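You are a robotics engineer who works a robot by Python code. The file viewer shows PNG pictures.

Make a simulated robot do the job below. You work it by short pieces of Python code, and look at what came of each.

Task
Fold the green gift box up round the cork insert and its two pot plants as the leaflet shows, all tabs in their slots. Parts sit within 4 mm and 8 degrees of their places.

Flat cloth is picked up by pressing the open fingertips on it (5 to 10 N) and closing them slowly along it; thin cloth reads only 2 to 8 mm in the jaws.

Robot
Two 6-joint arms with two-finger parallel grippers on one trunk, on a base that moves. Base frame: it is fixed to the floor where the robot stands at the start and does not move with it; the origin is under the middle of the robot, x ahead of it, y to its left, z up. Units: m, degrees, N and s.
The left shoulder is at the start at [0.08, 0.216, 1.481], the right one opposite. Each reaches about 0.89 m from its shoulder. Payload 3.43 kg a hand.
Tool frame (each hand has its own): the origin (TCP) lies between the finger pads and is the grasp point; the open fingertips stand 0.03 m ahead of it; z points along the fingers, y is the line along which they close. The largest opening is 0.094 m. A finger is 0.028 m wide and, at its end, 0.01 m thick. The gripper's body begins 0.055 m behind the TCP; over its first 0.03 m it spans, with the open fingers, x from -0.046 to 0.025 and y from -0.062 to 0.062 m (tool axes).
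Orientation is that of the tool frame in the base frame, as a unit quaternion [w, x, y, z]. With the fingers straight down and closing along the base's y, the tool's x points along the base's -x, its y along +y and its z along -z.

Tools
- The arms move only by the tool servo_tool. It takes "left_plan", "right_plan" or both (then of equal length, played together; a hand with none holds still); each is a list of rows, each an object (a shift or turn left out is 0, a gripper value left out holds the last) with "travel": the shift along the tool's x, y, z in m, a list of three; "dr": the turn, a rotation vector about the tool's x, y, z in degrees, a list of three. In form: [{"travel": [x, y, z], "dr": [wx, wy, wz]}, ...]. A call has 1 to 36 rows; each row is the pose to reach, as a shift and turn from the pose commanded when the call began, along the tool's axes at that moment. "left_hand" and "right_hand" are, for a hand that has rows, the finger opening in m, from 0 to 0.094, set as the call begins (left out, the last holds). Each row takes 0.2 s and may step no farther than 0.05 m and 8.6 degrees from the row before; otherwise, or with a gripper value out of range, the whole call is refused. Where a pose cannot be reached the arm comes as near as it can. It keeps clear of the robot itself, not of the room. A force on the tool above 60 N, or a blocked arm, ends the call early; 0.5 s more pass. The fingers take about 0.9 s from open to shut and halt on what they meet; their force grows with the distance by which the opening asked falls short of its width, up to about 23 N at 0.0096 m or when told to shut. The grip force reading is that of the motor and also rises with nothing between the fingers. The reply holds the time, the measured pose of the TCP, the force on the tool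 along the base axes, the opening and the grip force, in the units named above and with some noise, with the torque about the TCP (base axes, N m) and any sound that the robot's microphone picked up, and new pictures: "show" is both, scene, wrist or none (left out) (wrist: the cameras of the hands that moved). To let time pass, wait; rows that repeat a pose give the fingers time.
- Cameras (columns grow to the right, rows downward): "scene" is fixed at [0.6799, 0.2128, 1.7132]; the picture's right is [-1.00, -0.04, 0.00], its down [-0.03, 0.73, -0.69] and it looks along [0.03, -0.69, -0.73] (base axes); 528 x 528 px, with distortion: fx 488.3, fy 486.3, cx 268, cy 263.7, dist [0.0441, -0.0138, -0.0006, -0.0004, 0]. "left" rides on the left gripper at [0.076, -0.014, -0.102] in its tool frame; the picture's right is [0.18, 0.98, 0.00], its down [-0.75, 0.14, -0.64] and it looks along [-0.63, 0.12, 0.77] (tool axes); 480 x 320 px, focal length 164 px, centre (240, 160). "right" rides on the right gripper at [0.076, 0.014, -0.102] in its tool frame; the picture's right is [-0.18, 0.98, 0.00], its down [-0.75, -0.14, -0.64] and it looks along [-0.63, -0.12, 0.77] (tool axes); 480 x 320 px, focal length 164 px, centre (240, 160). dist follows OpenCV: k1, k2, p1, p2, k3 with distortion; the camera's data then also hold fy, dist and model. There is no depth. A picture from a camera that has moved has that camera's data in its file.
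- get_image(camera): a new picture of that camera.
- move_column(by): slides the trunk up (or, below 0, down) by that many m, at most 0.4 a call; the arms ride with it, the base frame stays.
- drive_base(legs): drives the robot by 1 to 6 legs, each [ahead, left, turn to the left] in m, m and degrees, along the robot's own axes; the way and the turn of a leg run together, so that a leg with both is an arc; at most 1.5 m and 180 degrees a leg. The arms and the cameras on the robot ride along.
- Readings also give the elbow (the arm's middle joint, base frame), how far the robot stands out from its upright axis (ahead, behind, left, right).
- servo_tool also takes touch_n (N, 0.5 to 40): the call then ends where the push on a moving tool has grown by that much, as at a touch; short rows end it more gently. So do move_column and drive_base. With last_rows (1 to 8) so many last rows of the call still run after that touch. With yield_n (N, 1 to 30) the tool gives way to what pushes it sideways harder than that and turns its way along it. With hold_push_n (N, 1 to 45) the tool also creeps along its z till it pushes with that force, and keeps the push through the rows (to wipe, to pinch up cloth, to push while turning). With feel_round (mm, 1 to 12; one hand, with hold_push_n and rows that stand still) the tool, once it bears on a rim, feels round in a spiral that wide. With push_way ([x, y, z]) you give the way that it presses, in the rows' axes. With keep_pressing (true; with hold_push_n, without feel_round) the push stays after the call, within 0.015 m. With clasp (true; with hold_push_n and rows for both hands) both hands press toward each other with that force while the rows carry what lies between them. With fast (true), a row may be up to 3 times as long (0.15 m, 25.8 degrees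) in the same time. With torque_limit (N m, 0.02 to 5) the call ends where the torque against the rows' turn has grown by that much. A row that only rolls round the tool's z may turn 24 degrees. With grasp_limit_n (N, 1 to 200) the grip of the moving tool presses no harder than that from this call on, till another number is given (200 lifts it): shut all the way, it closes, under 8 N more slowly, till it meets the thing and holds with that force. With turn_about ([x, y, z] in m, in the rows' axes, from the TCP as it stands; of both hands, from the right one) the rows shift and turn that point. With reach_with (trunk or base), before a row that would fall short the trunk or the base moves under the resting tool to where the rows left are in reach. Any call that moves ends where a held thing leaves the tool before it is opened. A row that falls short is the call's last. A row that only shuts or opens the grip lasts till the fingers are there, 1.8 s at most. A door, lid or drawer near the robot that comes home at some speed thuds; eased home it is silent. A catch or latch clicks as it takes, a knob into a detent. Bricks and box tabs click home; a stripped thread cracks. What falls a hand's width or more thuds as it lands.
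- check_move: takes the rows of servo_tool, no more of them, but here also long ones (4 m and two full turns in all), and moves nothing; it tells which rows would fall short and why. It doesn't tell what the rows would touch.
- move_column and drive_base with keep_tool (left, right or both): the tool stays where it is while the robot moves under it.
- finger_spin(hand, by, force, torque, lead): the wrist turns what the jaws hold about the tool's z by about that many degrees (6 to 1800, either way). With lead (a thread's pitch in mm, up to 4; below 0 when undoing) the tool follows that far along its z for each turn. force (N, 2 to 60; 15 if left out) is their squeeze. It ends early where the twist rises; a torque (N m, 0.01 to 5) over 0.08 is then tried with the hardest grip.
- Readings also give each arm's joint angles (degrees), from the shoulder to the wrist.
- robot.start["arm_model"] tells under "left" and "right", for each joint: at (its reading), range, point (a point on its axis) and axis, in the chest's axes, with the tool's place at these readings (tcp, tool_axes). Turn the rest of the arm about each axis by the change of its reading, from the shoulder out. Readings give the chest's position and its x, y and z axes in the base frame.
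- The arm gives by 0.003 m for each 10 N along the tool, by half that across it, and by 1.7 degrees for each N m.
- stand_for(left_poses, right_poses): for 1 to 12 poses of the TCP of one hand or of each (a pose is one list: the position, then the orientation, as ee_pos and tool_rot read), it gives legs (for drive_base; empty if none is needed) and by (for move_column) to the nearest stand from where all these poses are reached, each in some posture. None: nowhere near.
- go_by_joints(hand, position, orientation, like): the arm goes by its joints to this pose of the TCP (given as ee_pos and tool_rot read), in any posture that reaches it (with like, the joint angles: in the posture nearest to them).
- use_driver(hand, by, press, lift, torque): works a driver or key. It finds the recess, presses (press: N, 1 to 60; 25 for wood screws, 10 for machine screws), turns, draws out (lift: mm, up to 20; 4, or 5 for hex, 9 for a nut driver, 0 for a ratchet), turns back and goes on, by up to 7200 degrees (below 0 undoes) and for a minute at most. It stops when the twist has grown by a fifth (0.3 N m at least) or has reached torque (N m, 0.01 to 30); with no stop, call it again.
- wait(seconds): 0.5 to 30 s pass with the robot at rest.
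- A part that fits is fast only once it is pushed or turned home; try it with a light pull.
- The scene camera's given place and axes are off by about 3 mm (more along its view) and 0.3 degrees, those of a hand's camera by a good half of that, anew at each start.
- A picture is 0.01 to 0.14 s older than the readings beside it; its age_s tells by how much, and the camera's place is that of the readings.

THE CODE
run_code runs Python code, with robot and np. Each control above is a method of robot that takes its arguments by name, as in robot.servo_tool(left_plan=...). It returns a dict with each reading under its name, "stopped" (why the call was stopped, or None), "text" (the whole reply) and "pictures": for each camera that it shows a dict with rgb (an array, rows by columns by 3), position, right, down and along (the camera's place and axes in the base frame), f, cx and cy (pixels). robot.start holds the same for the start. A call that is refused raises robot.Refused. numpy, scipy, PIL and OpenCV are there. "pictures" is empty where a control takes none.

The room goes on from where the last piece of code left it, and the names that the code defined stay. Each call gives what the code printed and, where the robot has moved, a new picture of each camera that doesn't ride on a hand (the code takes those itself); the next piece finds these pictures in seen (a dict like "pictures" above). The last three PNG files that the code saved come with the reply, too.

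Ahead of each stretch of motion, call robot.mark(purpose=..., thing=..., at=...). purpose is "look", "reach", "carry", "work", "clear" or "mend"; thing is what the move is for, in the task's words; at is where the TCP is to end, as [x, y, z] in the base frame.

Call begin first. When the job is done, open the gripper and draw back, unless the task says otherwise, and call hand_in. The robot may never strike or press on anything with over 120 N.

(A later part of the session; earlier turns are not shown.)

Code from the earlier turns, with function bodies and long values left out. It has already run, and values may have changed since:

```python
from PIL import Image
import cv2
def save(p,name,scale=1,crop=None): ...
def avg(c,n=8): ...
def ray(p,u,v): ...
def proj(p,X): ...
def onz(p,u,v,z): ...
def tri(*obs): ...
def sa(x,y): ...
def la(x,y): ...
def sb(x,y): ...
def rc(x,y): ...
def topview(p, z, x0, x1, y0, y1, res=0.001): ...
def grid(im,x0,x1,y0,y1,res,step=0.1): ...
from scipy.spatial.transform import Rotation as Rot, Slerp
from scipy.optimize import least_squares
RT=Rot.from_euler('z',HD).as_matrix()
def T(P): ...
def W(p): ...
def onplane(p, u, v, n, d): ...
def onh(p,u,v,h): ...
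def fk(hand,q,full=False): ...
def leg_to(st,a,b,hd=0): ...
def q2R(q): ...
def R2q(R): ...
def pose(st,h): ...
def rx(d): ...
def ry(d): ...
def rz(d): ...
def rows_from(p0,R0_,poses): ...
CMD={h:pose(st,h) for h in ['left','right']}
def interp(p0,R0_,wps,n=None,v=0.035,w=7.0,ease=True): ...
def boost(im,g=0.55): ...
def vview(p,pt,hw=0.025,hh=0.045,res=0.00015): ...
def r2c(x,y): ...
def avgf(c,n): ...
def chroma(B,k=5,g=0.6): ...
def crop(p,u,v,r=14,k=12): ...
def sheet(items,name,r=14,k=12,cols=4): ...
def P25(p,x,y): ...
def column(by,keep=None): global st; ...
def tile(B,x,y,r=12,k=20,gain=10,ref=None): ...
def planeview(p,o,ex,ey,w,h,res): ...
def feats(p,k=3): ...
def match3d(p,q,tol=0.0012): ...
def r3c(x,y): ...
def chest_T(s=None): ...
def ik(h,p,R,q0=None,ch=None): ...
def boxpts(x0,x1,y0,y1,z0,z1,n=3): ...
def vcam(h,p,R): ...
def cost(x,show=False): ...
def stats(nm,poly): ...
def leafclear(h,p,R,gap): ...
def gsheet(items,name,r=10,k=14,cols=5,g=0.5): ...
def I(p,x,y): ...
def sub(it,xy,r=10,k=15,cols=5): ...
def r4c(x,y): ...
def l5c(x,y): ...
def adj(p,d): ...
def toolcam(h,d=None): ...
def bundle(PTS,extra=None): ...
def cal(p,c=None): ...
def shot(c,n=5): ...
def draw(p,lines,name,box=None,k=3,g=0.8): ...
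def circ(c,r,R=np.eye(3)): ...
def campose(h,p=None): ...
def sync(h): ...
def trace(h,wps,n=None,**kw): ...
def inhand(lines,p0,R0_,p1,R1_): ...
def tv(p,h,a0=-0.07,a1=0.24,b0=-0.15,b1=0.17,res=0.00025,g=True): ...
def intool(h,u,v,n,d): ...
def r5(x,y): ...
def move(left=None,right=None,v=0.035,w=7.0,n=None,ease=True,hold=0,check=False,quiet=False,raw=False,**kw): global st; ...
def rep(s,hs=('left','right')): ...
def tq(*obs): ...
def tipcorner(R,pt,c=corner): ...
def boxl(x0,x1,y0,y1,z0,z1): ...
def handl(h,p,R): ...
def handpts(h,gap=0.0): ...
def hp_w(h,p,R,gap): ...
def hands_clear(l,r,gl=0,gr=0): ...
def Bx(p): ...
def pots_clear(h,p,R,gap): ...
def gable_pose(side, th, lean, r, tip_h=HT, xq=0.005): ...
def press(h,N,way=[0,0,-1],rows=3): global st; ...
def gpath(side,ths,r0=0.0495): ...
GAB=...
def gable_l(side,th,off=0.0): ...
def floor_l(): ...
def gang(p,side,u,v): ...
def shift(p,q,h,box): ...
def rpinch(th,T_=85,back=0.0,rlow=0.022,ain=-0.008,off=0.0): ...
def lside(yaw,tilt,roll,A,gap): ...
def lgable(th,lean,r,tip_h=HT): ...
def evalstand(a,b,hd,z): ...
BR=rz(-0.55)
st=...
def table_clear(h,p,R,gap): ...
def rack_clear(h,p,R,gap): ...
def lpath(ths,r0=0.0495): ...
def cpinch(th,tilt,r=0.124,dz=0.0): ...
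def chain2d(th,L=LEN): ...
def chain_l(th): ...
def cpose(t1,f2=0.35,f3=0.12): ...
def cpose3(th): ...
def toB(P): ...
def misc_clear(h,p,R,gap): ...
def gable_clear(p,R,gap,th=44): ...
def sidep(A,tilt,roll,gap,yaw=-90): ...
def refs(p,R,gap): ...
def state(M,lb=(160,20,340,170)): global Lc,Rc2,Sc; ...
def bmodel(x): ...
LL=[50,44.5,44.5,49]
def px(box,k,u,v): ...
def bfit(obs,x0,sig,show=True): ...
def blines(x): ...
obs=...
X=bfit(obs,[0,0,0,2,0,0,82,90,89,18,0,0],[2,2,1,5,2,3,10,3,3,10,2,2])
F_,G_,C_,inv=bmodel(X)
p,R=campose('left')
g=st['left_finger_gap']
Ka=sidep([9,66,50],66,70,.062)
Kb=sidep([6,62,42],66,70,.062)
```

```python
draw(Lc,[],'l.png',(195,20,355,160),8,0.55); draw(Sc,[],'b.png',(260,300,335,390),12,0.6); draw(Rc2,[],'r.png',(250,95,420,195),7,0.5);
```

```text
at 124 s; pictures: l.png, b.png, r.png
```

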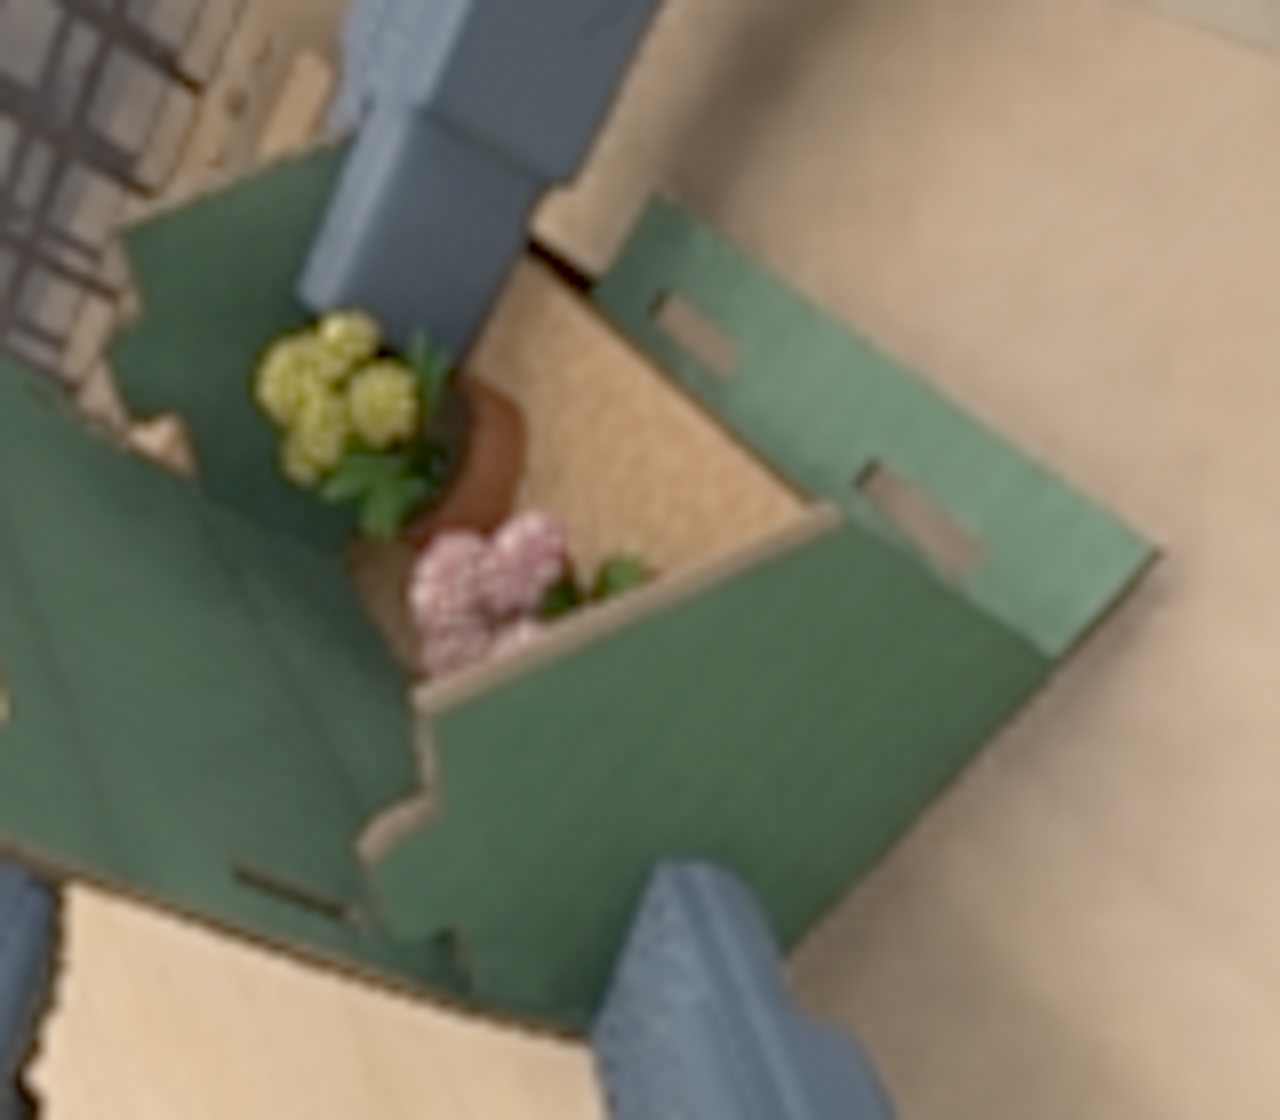

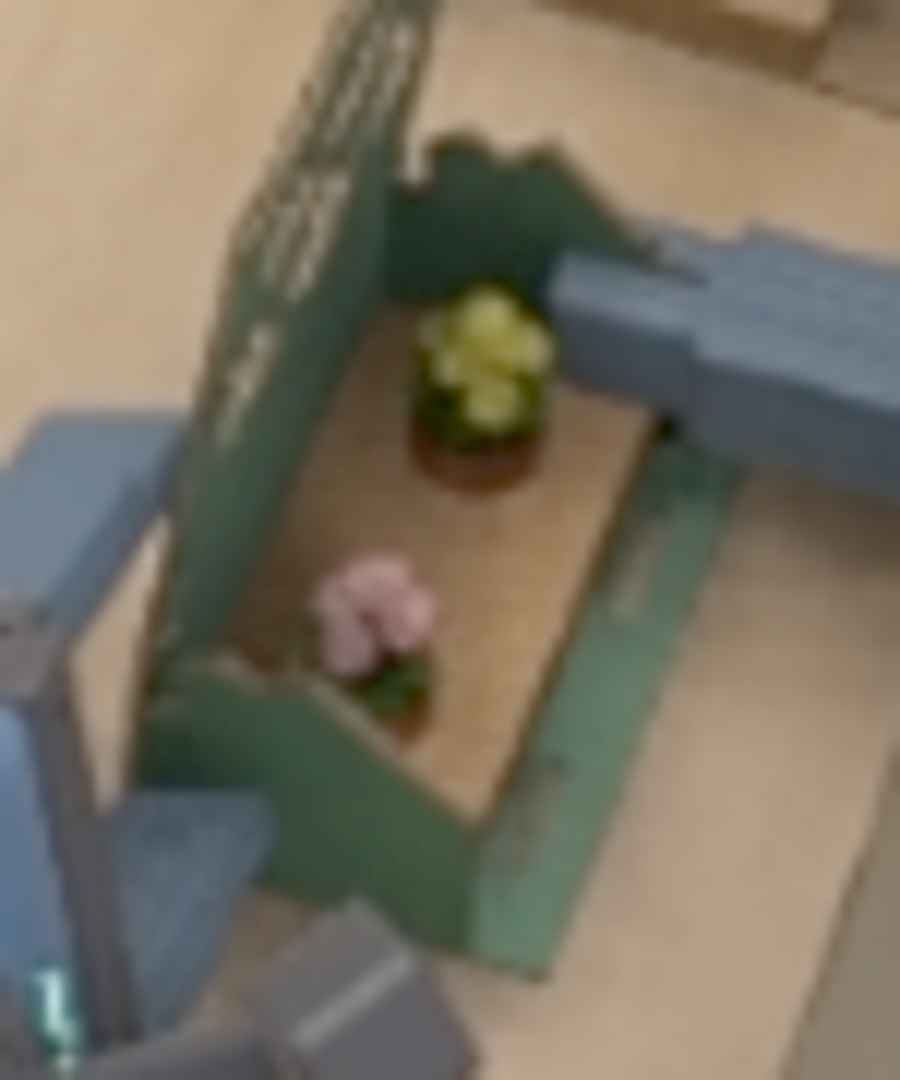

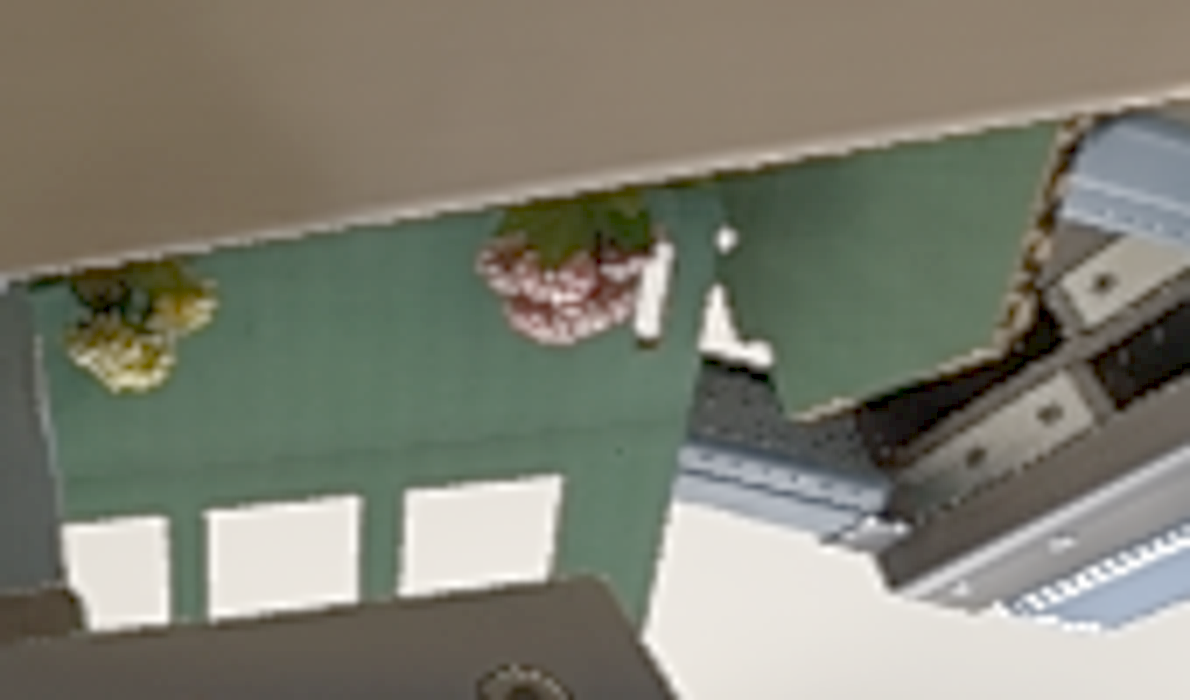

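```python
obs=[(Lc,(195,20),8,[(('F',-44,-60,0),657,192),(('F',-44,60,0),1160,548),(('F',-30,60,0),1050,657),(('G',1,-30,49.5,0),822,498),(('G',1,-30,49.5,2),842,520),(('G',1,0,78.5,0),412,688),(('G',1,0,78.5,2),432,712),(('G',-1,0,78.5,0),120,235),(('C',1,0,-60),195,478),(('C',1,0,68.5),458,992),(('C',1,32,60.7),233,873),(('C',1,14,60.7),358,918),(('C',2,0,68.5),125,885)]),
 (Sc,(260,300),12,[(('F',-44,60,0),548,980),(('F',-30,60,0),468,955),(('G',1,-30,49.5,2),480,830),(('G',1,0,78.5,2),300,682),(('G',-1,0,78.5,0),548,145)]),
 (Rc2,(250,95),7,[(('G',1,0,78.5,0),788,416),(('G',1,-30,49.5,0),993,342),(('C',1,14,60.7),662,238),(('C',1,32,60.7),647,347),(('C',2,0,68.5),692,420),(('C',2,11,49.7),563,475),(('C',2,11,21.4),404,490),(('C',2,11,-21.4),168,515)])]
X=bfit(obs,[0,0,0,2,0,0,86,92,89,10,0,0],[2,2,1,5,2,3,10,3,3,10,2,2])
def inbox(X):
    F_,G_,C_,inv=bmodel(X); p,R=campose('left'); g=st['left_finger_gap']
    print('A,B in box',inv(p+R@[0.014,g/2,0.03]),inv(p+R@[0.014,-g/2,0.03]))
inbox(X)
p,R=campose('right'); print(toB(p),np.round(BR.T@R,3))
```

```text
x [-0.6 -2.  -0.8  1.9 -0.1 -0.2 84.8 94.5 90.5  4.6  0.   0. ] cam [-1.1 -0.6  0.3  0.1  0.6 -0.3  0.8 -0.6 -0.8]
left ('F', -44, -60, 0) [-0.  -0.1]
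left ('F', -44, 60, 0) [-0.6  0.1]
left ('F', -30, 60, 0) [0.4 0.1]
left ('G', 1, -30, 49.5, 0) [0.4 0.7]
left ('G', 1, -30, 49.5, 2) [-0.5 -0.7]
left ('G', 1, 0, 78.5, 0) [0.4 0.8]
left ('G', 1, 0, 78.5, 2) [-0.9 -0.6]
left ('G', -1, 0, 78.5, 0) [ 0.1 -0.8]
left ('C', 1, 0, -60) [-0.6  0.7]
left ('C', 1, 0, 68.5) [1.4 0.8]
left ('C', 1, 32, 60.7) [-1.2 -0.3]
left ('C', 1, 14, 60.7) [-0.3  0.2]
left ('C', 2, 0, 68.5) [ 1.3 -0.3]
scene ('F', -44, 60, 0) [-0.2 -0.1]
scene ('F', -30, 60, 0) [ 0.1 -0.3]
scene ('G', 1, -30, 49.5, 2) [-0.4 -0.4]
scene ('G', 1, 0, 78.5, 2) [ 0.8 -0.1]
scene ('G', -1, 0, 78.5, 0) [0.1 0.4]
right ('G', 1, 0, 78.5, 0) [ 0.2 -0.4]
right ('G', 1, -30, 49.5, 0) [0.3 0.4]
right ('C', 1, 14, 60.7) [0.7 1.6]
right ('C', 1, 32, 60.7) [0.3 0.4]
right ('C', 2, 0, 68.5) [-1.2 -1.5]
right ('C', 2, 11, 49.7) [ 0.1 -0.1]
right ('C', 2, 11, 21.4) [-0.2  0.1]
right ('C', 2, 11, -21.4) [-0.1 -0. ]
A,B in box [ 5.5374 67.051  39.5362] [27.1704 44.8643 93.8134]
[-36.9139 -61.4776  37.1684] [[-0.09   0.004  0.996]
 [-0.005  1.    -0.005]
 [-0.996 -0.005 -0.09 ]]
at 124 s; pictures: none, as the robot has not moved
```

```python
Kc=sidep([-2,62.5,40.5],66,70,.062); Kd=sidep([-2,60,46.5],67,75,.048)
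print(refs(*Kc,.062),refs(*Kc,.048),refs(*Kd,.048))
if move(left=[Kc,Kd],v=0.004,w=2,check=True):
    robot.mark(purpose='work',thing='rear roof and left gable of the green gift box',at=W(Kd[0]).tolist())
    move(left=[Kc],n=3)
    print(np.round(np.array(st['right_ft_torque'])@RT,2))
    move(left=[Kd],n=4,hold=2,left_hand=0.048)
    state([],(175,20,355,170))
```

```text
(array([-2. , 62.5, 40.5]), array([19.2052, 38.8031, 93.724 ])) (array([ 0.3941, 59.8245, 46.5092]), array([16.8111, 41.4786, 87.7149])) (array([-2. , 60. , 46.5]), array([10.4233, 41.884 , 89.1787]))
6 every row is in reach
left p [0.0144 0.094  0.0928] err [0.1 1.7 0.8] rot [ 0.3 -0.1  0.2] F [2.9 3.1 1.6] gap 0.0627 grip 0.8 q [20.3, 2.3, 0.0, 85.5, 65.3, -97.0, 14.3]
t 125.1 stopped None chest [-0.4713  0.0319  0.5857] {}
[-0.09 -0.05  0.26]
left p [0.0117 0.0942 0.0935] err [1.4 1.9 0.3] rot [0.5 0.4 0.9] Fm [5.1 3.4 0.2] gap 0.0494 grip 3.9 q [20.6, 1.6, 0.0, 86.0, 65.9, -96.8, 9.9]
t 126.4 stopped None chest [-0.4712  0.0319  0.5857] {}
A [-0.7636 62.103  46.1406] B [12.6472 43.2601 89.7921] right F [-5.2 -3.5  0.2] [-0.09 -0.56  0.17] 0.002 left T [0.16 0.4  0.37]
at 126 s; pictures: scene, l.png, b.png, r.png
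```

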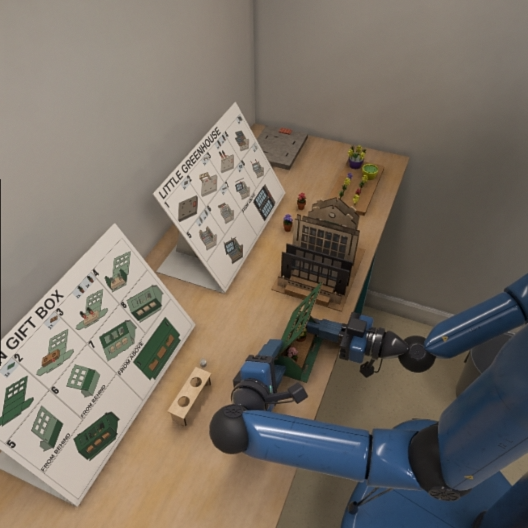

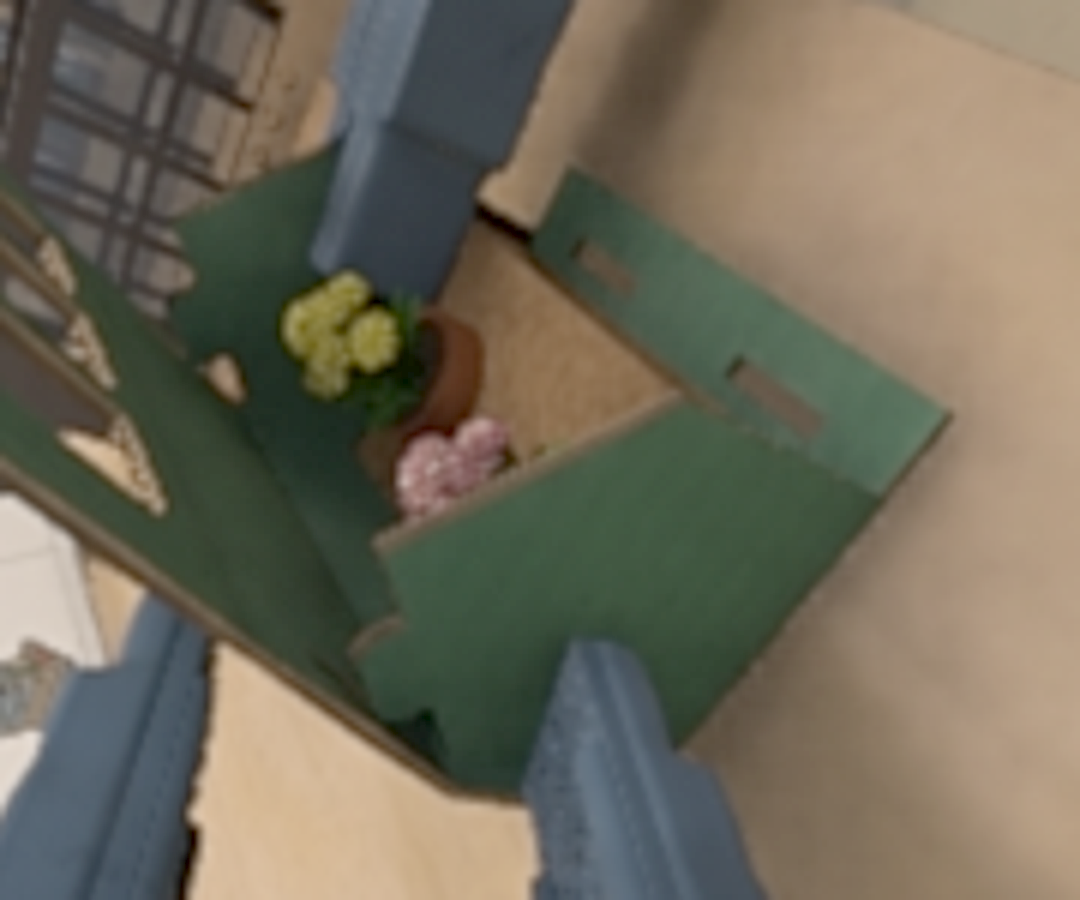

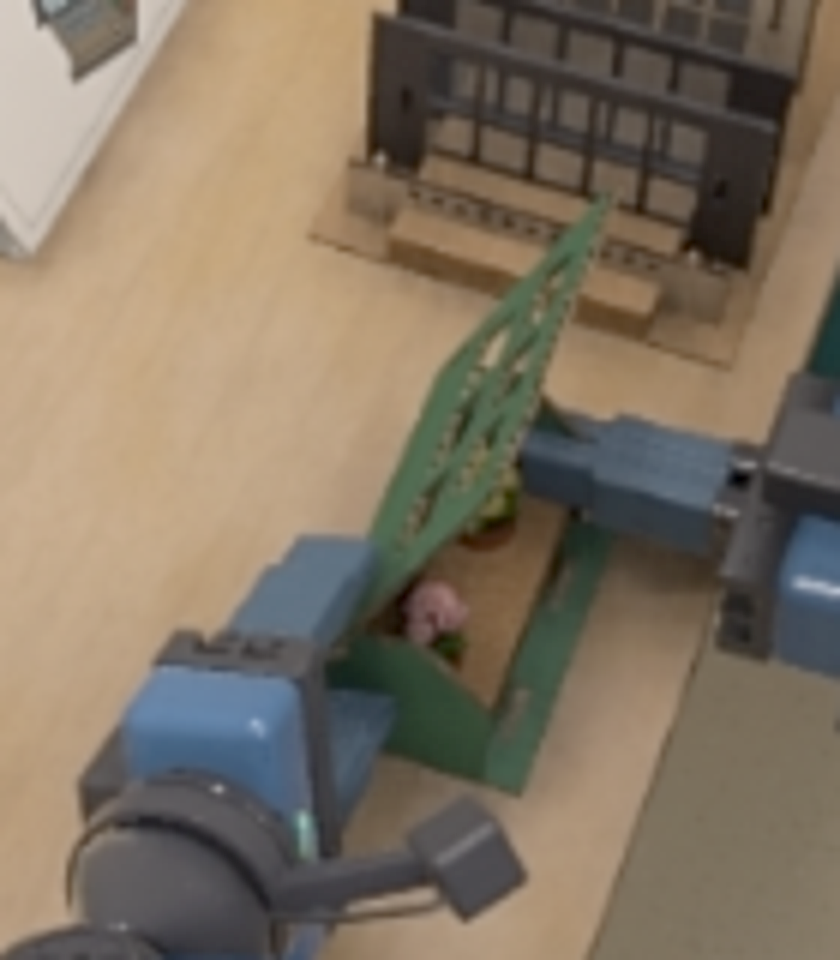

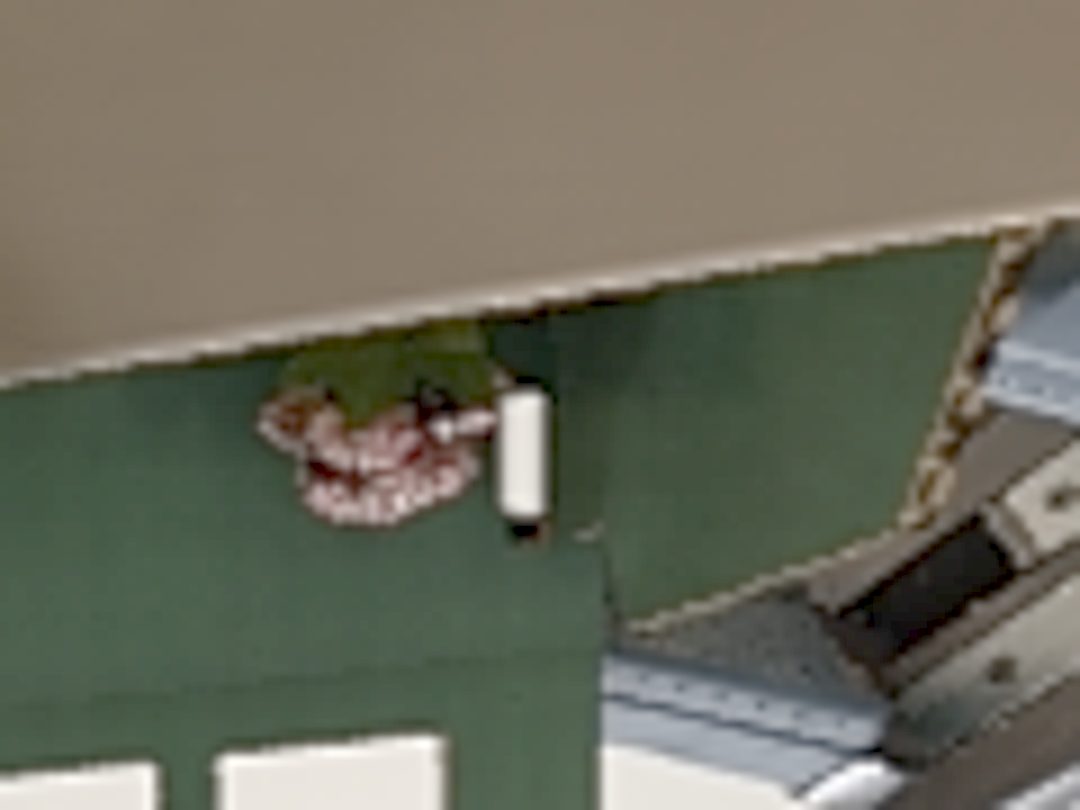

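```python
def stretch(p,box,k,name,lo=1,hi=70,lines=[]):
    im=p['rgb'][box[1]:box[3],box[0]:box[2]].astype(np.float32)
    g=im.mean(2); a,b=np.percentile(g,lo),np.percentile(g,hi)
    im=cv2.resize(im,None,fx=k,fy=k,interpolation=cv2.INTER_CUBIC)
    x=np.clip((im-a*0.6)/(b-a*0.6),0,None); im=np.uint8(255*x/(0.8+x))
    for L in lines:
        uv=(proj(p,W(np.array(L,float)))+.5-box[:2])*k-.5
        cv2.polylines(im,[np.int32(np.round(uv*16))],False,(255,255,0),1,cv2.LINE_AA,4)
    Image.fromarray(im).save(name)
obs=[(Lc,(175,20),6,[(('F',-44,-60,0),570,167),(('F',-44,60,0),951,412),(('F',-30,60,0),880,497),(('G',1,-30,49.5,0),673,388),(('G',1,-30,49.5,2),686,400),(('G',1,0,78.5,0),370,540),(('G',1,0,78.5,2),383,558),(('G',-1,0,78.5,0),175,218),(('C',1,0,-60),243,408),(('C',1,0,68.5),450,782)]),
 (Sc,(220,250),6,[(('F',-44,60,0),523,795),(('F',-30,60,0),484,783),(('G',1,-30,49.5,2),493,712),(('G',1,0,78.5,2),403,640)]),
 (Rc2,(290,85),9,[(('G',1,0,78.5,0),618,628),(('G',1,-30,49.5,0),897,520),(('C',1,14,60.7),525,385),(('C',1,32,60.7),523,545),(('C',2,0,68.5),601,648),(('C',2,11,49.7),446,733),(('C',2,11,21.4),217,758)])]
X=bfit(obs,[0,0,0,0,0,0,89,91,90,23,0,0],[2,2,1,5,2,3,10,3,3,10,2,2]); inbox(X)
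Lc=shot('left',16); Rc2=shot('right',16)
stretch(Lc,(190,45,270,165),10,'l.png',hi=50); stretch(Rc2,(325,110,385,170),18,'r.png',hi=50)
```

```text
x [-0.9 -1.5 -0.5  1.2 -1.   1.  88.4 91.3 88.8 26.8  0.1  0. ] cam [-0.7 -0.6  0.7 -0.1  0.6 -0.3  0.5 -0.4 -0.9]
left ('F', -44, -60, 0) [ 0.8 -0.5]
left ('F', -44, 60, 0) [-0.1 -0.1]
left ('F', -30, 60, 0) [-0.  -0.1]
left ('G', 1, -30, 49.5, 0) [-0.   0.6]
left ('G', 1, -30, 49.5, 2) [-0.7 -0.2]
left ('G', 1, 0, 78.5, 0) [0.9 0.6]
left ('G', 1, 0, 78.5, 2) [-0.3 -1. ]
left ('G', -1, 0, 78.5, 0) [-0.4  0.2]
left ('C', 1, 0, -60) [-0.1  0.4]
left ('C', 1, 0, 68.5) [0.3 0.5]
scene ('F', -44, 60, 0) [-0.4 -0.2]
scene ('F', -30, 60, 0) [-0.3 -0.4]
scene ('G', 1, -30, 49.5, 2) [-0.4  0.1]
scene ('G', 1, 0, 78.5, 2) [ 1.2 -0.3]
right ('G', 1, 0, 78.5, 0) [ 0.6 -1.3]
right ('G', 1, -30, 49.5, 0) [-0.3  0.3]
right ('C', 1, 14, 60.7) [0.1 1.6]
right ('C', 1, 32, 60.7) [0.8 0. ]
right ('C', 2, 0, 68.5) [-0.2 -1.2]
right ('C', 2, 11, 49.7) [-0.3  0.6]
right ('C', 2, 11, 21.4) [-0.3  0.4]
A,B in box [ 3.2255 64.4522 44.1309] [17.0997 46.2469 87.908 ]
at 126 s; pictures: l.png, r.png
```

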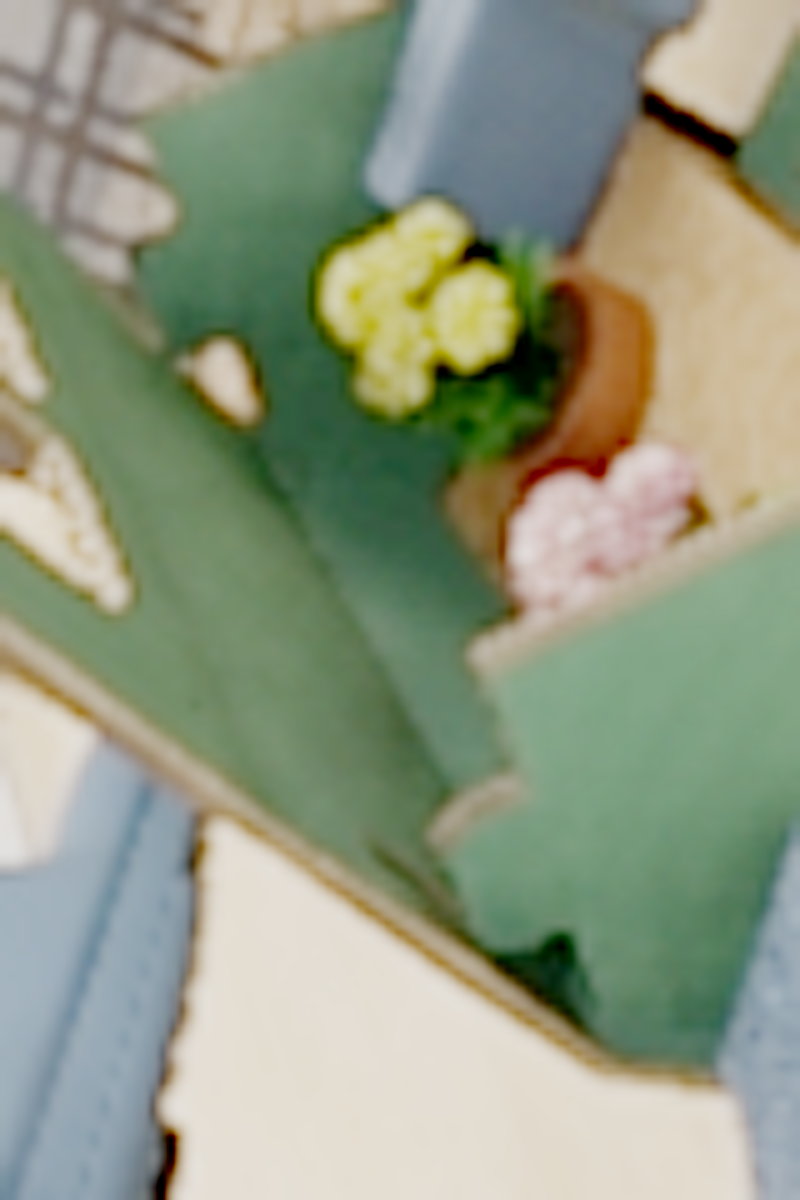

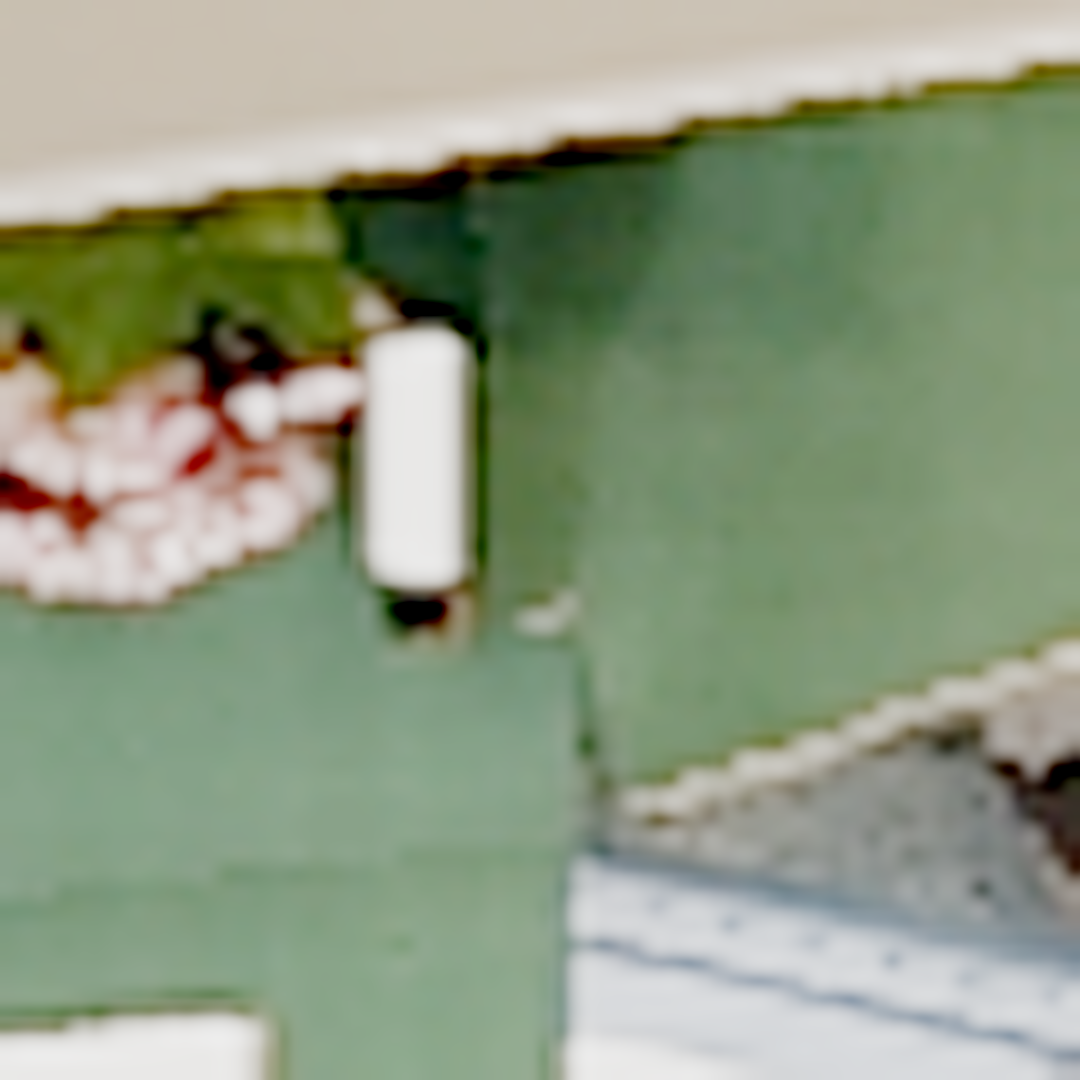

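```python
def sideB(B,tilt,roll,gap):
    K=sidep([0,0,0],tilt,roll,gap); A0,B0=refs(*K,gap); return sidep(np.array(B)-B0,tilt,roll,gap)
Ke=sideB([4.2,42.3,84],68.3,75,.048); print(refs(*Ke,.048))
robot.mark(purpose='work',thing='rear roof of the green gift box',at=W(Ke[0]).tolist())
move(left=[Ke],n=4,hold=2)
print([l for l in st['text'].split('\n') if 'sound' in l or 'click' in l or 'hear' in l])
state([],(175,20,355,170))
Lc=shot('left',12); Rc2=shot('right',16)
stretch(Lc,(170,25,300,165),8,'l.png',hi=50); stretch(Rc2,(325,110,385,170),16,'r.png',hi=50)
```

```text
(array([-8.2233, 59.4431, 40.9213]), array([ 4.2, 42.3, 84. ]))
left p [0.0059 0.0953 0.0882] err [1.9 2.8 1. ] rot [0.2 0.3 1. ] Fm [9.4 6.7 6.8] gap 0.049 grip 3.0 q [21.2, 1.1, 0.0, 84.9, 67.3, -96.7, 8.3]
t 127.7 stopped None chest [-0.4716  0.0322  0.5857] {}
[]
A [-6.32   62.203  41.5662] B [ 6.8923 44.7958 85.423 ] right F [-8.  -5.2  0.6] [-0.39 -0.45  0.52] 0.0028 left T [0.14 0.48 0.38]
at 128 s; pictures: scene, b.png, l.png, r.png
```

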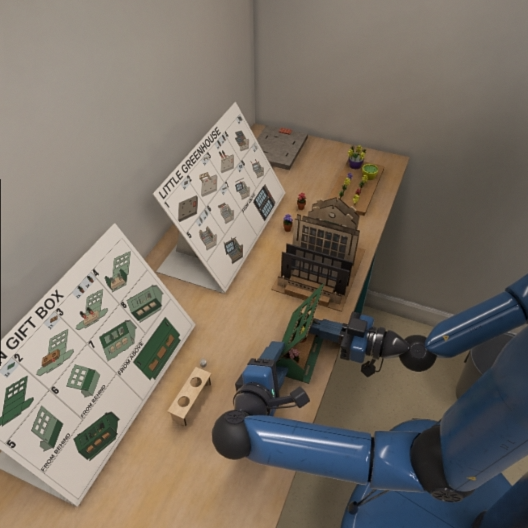

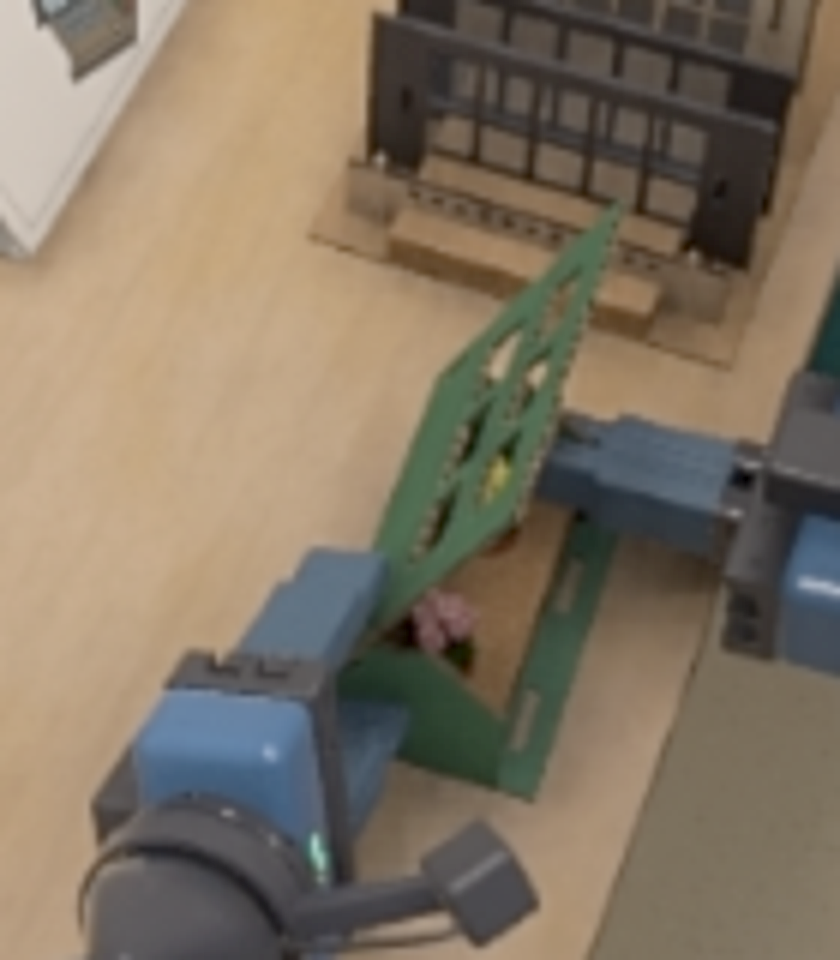

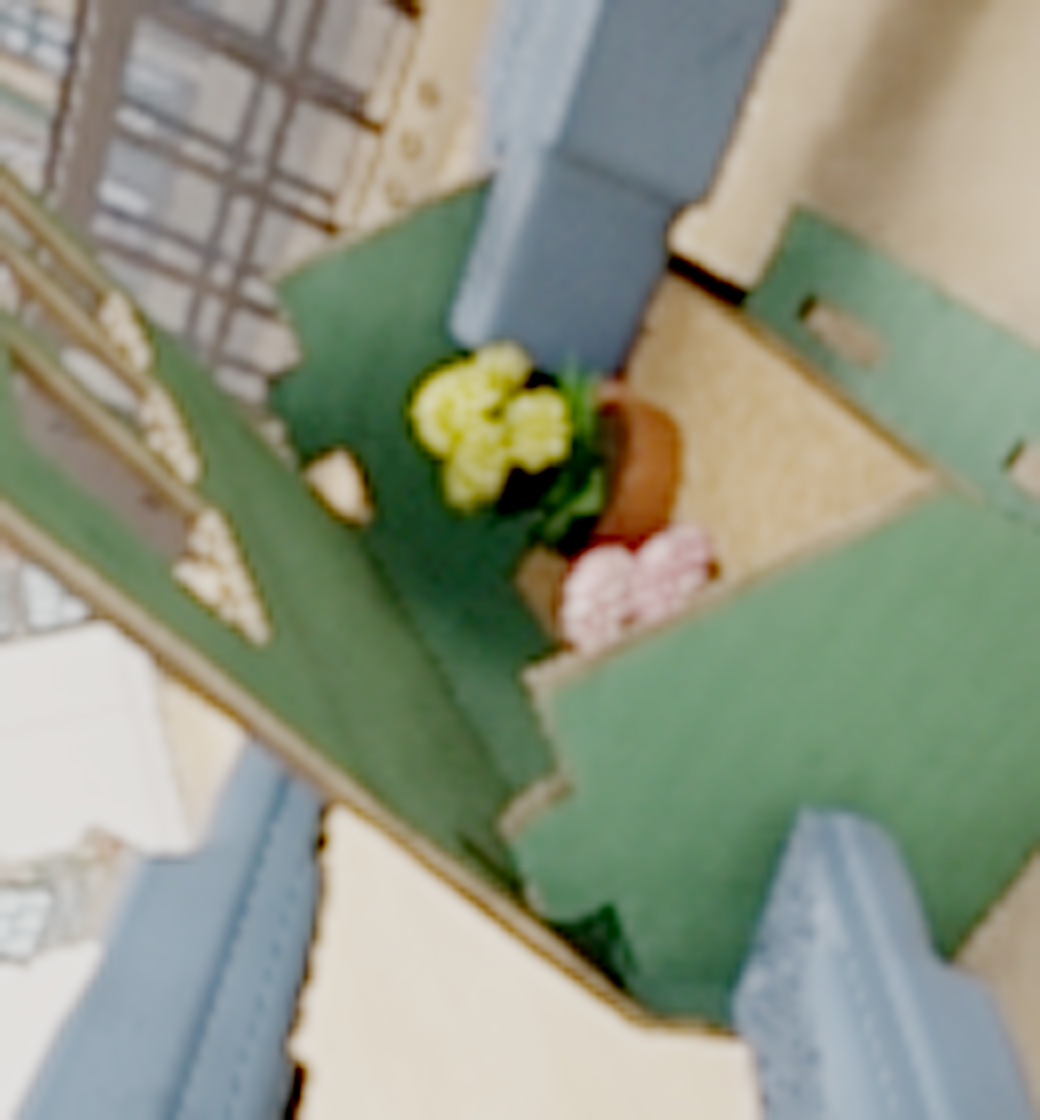

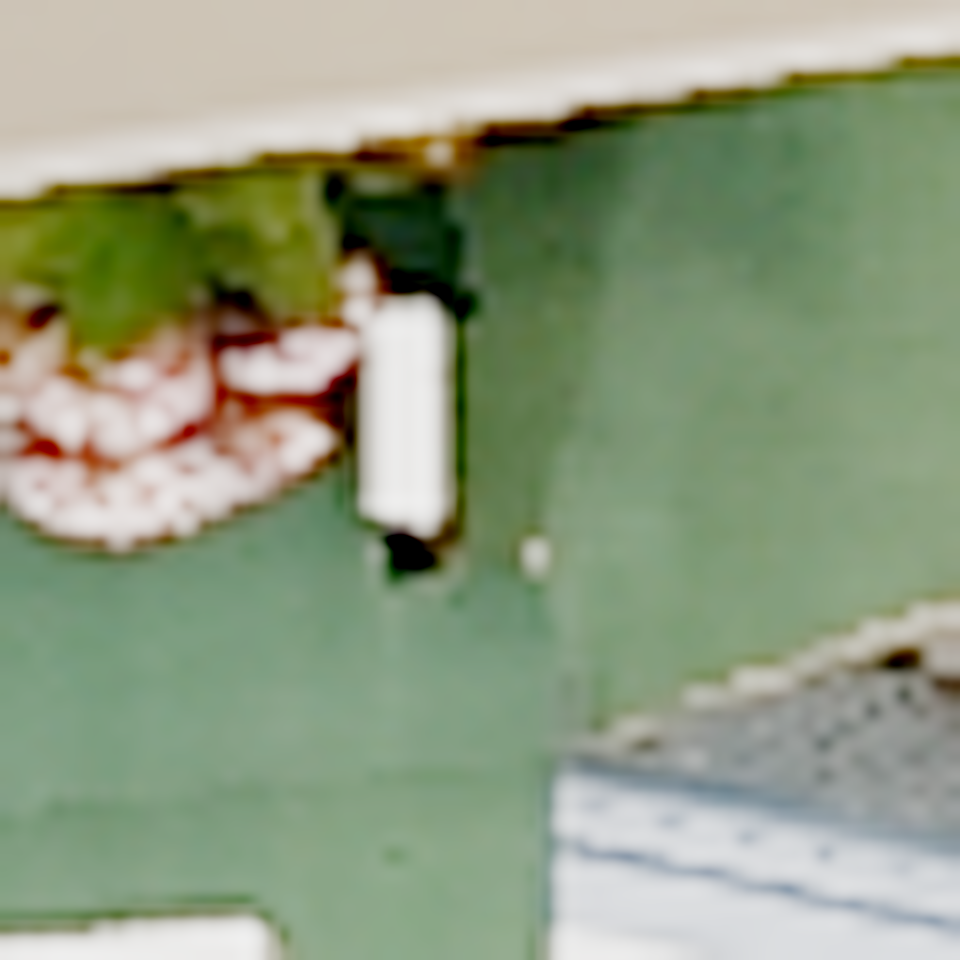

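```python
obs=[(Lc,(170,25),8,[(('F',-44,-60,0),800,205),(('G',1,-30,49.5,0),930,465),(('G',1,-30,49.5,2),945,485),(('G',1,0,78.5,0),522,672),(('G',1,0,78.5,2),540,700),(('G',-1,0,78.5,0),275,285),(('C',1,0,-60),365,530),(('C',1,0,68.5),645,1012)]),
 (Sc,(220,250),6,[(('F',-44,60,0),535,800),(('F',-30,60,0),497,788),(('G',1,-30,49.5,2),507,718),(('G',1,0,78.5,2),413,650)]),
 (Rc2,(325,110),16,[(('G',1,0,78.5,0),570,752),(('C',1,14,60.7),405,290),(('C',1,32,60.7),410,580),(('C',2,0,68.5),553,775),(('C',2,11,49.7),275,915)])]
X=bfit(obs,[-1,-1.5,0,0,0,2,89,91,90,27,0,0],[2,2,.5,.5,.5,3,10,3,1,10,2,2]); inbox(X)
stretch(Lc,(190,45,250,105),16,'l.png',hi=40); stretch(Rc2,(325,110,385,170),16,'r.png',hi=50,lines=blines(X))
Sc=shot('scene',16); stretch(Sc,(265,280,335,370),12,'b.png',hi=50)
p,R=campose('right'); print(toB(p),np.round(BR.T@R,3))
```

```text
x [-2.6 -1.9 -0.5  0.2 -0.4  2.9 89.1 92.9 88.6 27.4  0.2  0. ] cam [-1.6  0.3 -1.1  0.4  1.1 -0.6  0.8 -1.5 -0.4]
left ('F', -44, -60, 0) [-0.2 -1.1]
left ('G', 1, -30, 49.5, 0) [-0.4  0.9]
left ('G', 1, -30, 49.5, 2) [-0.8 -0.5]
left ('G', 1, 0, 78.5, 0) [1.2 1.1]
left ('G', 1, 0, 78.5, 2) [-0.2 -1.1]
left ('G', -1, 0, 78.5, 0) [-0.5  0.1]
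left ('C', 1, 0, -60) [-0.1  0.3]
left ('C', 1, 0, 68.5) [0.1 0.4]
scene ('F', -44, 60, 0) [ 0.  -0.3]
scene ('F', -30, 60, 0) [-0.1 -0.3]
scene ('G', 1, -30, 49.5, 2) [-0.6  0. ]
scene ('G', 1, 0, 78.5, 2) [ 1.5 -0.5]
right ('G', 1, 0, 78.5, 0) [ 0.2 -1.8]
right ('C', 1, 14, 60.7) [0.8 2. ]
right ('C', 1, 32, 60.7) [0.8 0.4]
right ('C', 2, 0, 68.5) [-0.3 -1.3]
right ('C', 2, 11, 49.7) [-0.8  1.2]
A,B in box [ 2.7552 64.2109 41.699 ] [15.4065 46.2922 85.5153]
[-39.0799 -61.9963  37.7868] [[-0.082 -0.013  0.997]
 [-0.018  1.     0.011]
 [-0.996 -0.017 -0.082]]
at 128 s; pictures: l.png, r.png, b.png
```

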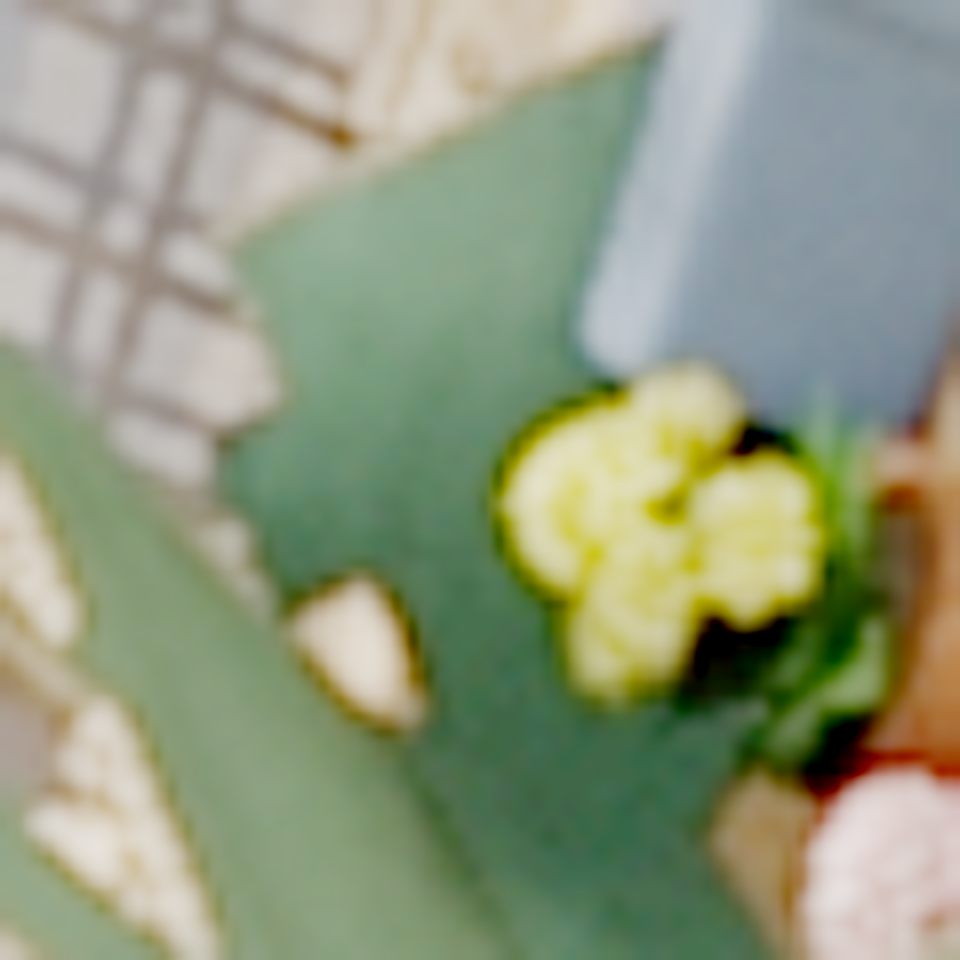

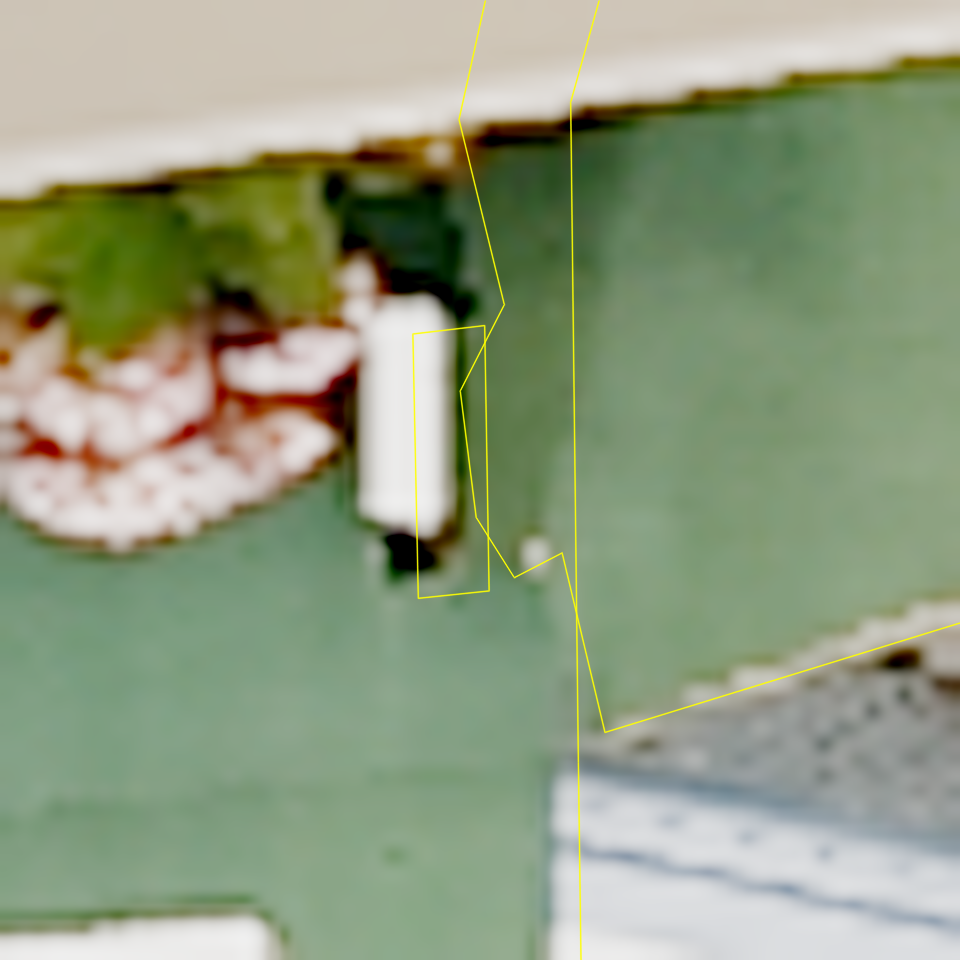

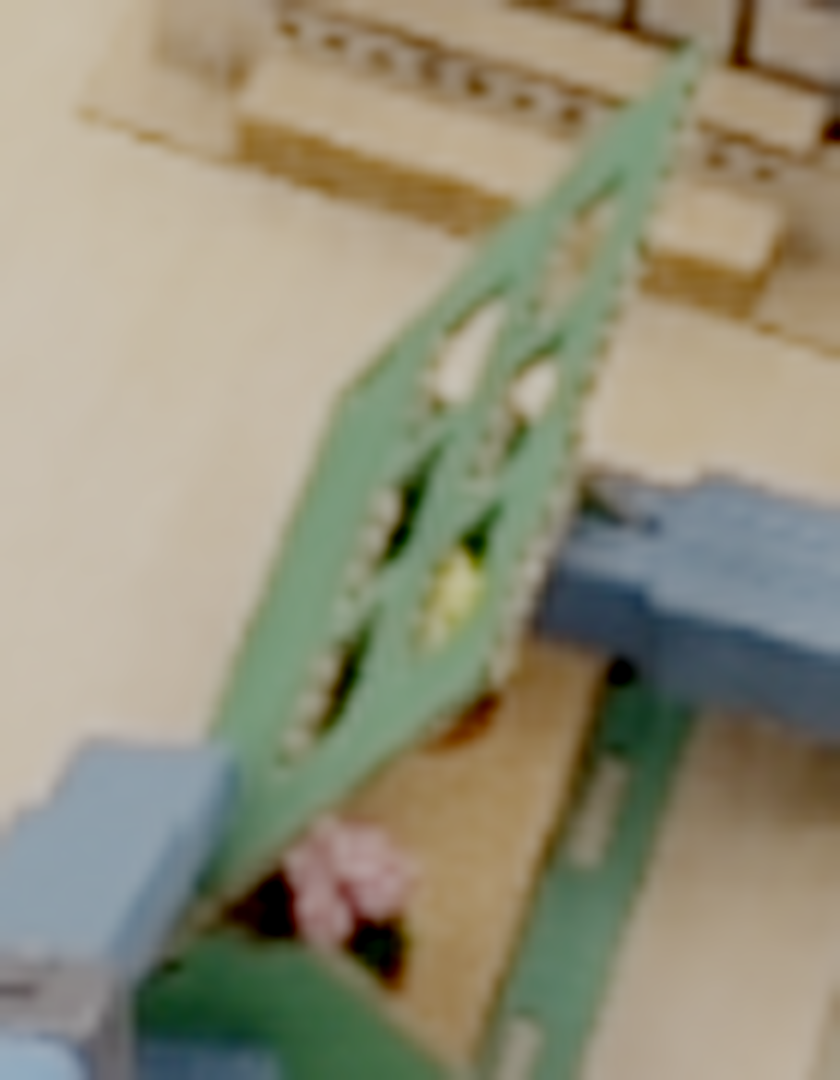

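```python
Kf=sideB([14.5,43.3,85.5],70,68,.048); print(refs(*Kf,.048))
robot.mark(purpose='mend',thing='left gable tab beside its roof slot',at=W(Kf[0]).tolist())
move(left=[Kf],n=4,hold=2)
state([],(175,20,355,170))
Lc=shot('left',12); Rc2=shot('right',16)
stretch(Lc,(190,25,320,165),8,'l.png',hi=50); stretch(Rc2,(325,110,385,170),16,'r.png',hi=50)
```

```text
(array([-3.4811, 58.5215, 43.6791]), array([14.5, 43.3, 85.5]))
left p [0.0103 0.0943 0.0884] err [-0.8  1.1  1.5] rot [ 0.  -0.1  0.1] Fm [3.5 2.8 2.5] gap 0.0486 grip 1.7 q [21.3, 2.5, 0.0, 81.8, 69.0, -97.3, 13.2]
t 129.0 stopped None chest [-0.4715  0.0319  0.5857] {}
A [-4.3453 59.7148 44.8256] B [13.8362 44.3005 87.1789] right F [-3.5 -3.5  1. ] [0.   0.08 0.21] 0.0022 left T [-0.1   0.04  0.14]
at 129 s; pictures: scene, b.png, l.png, r.png
```

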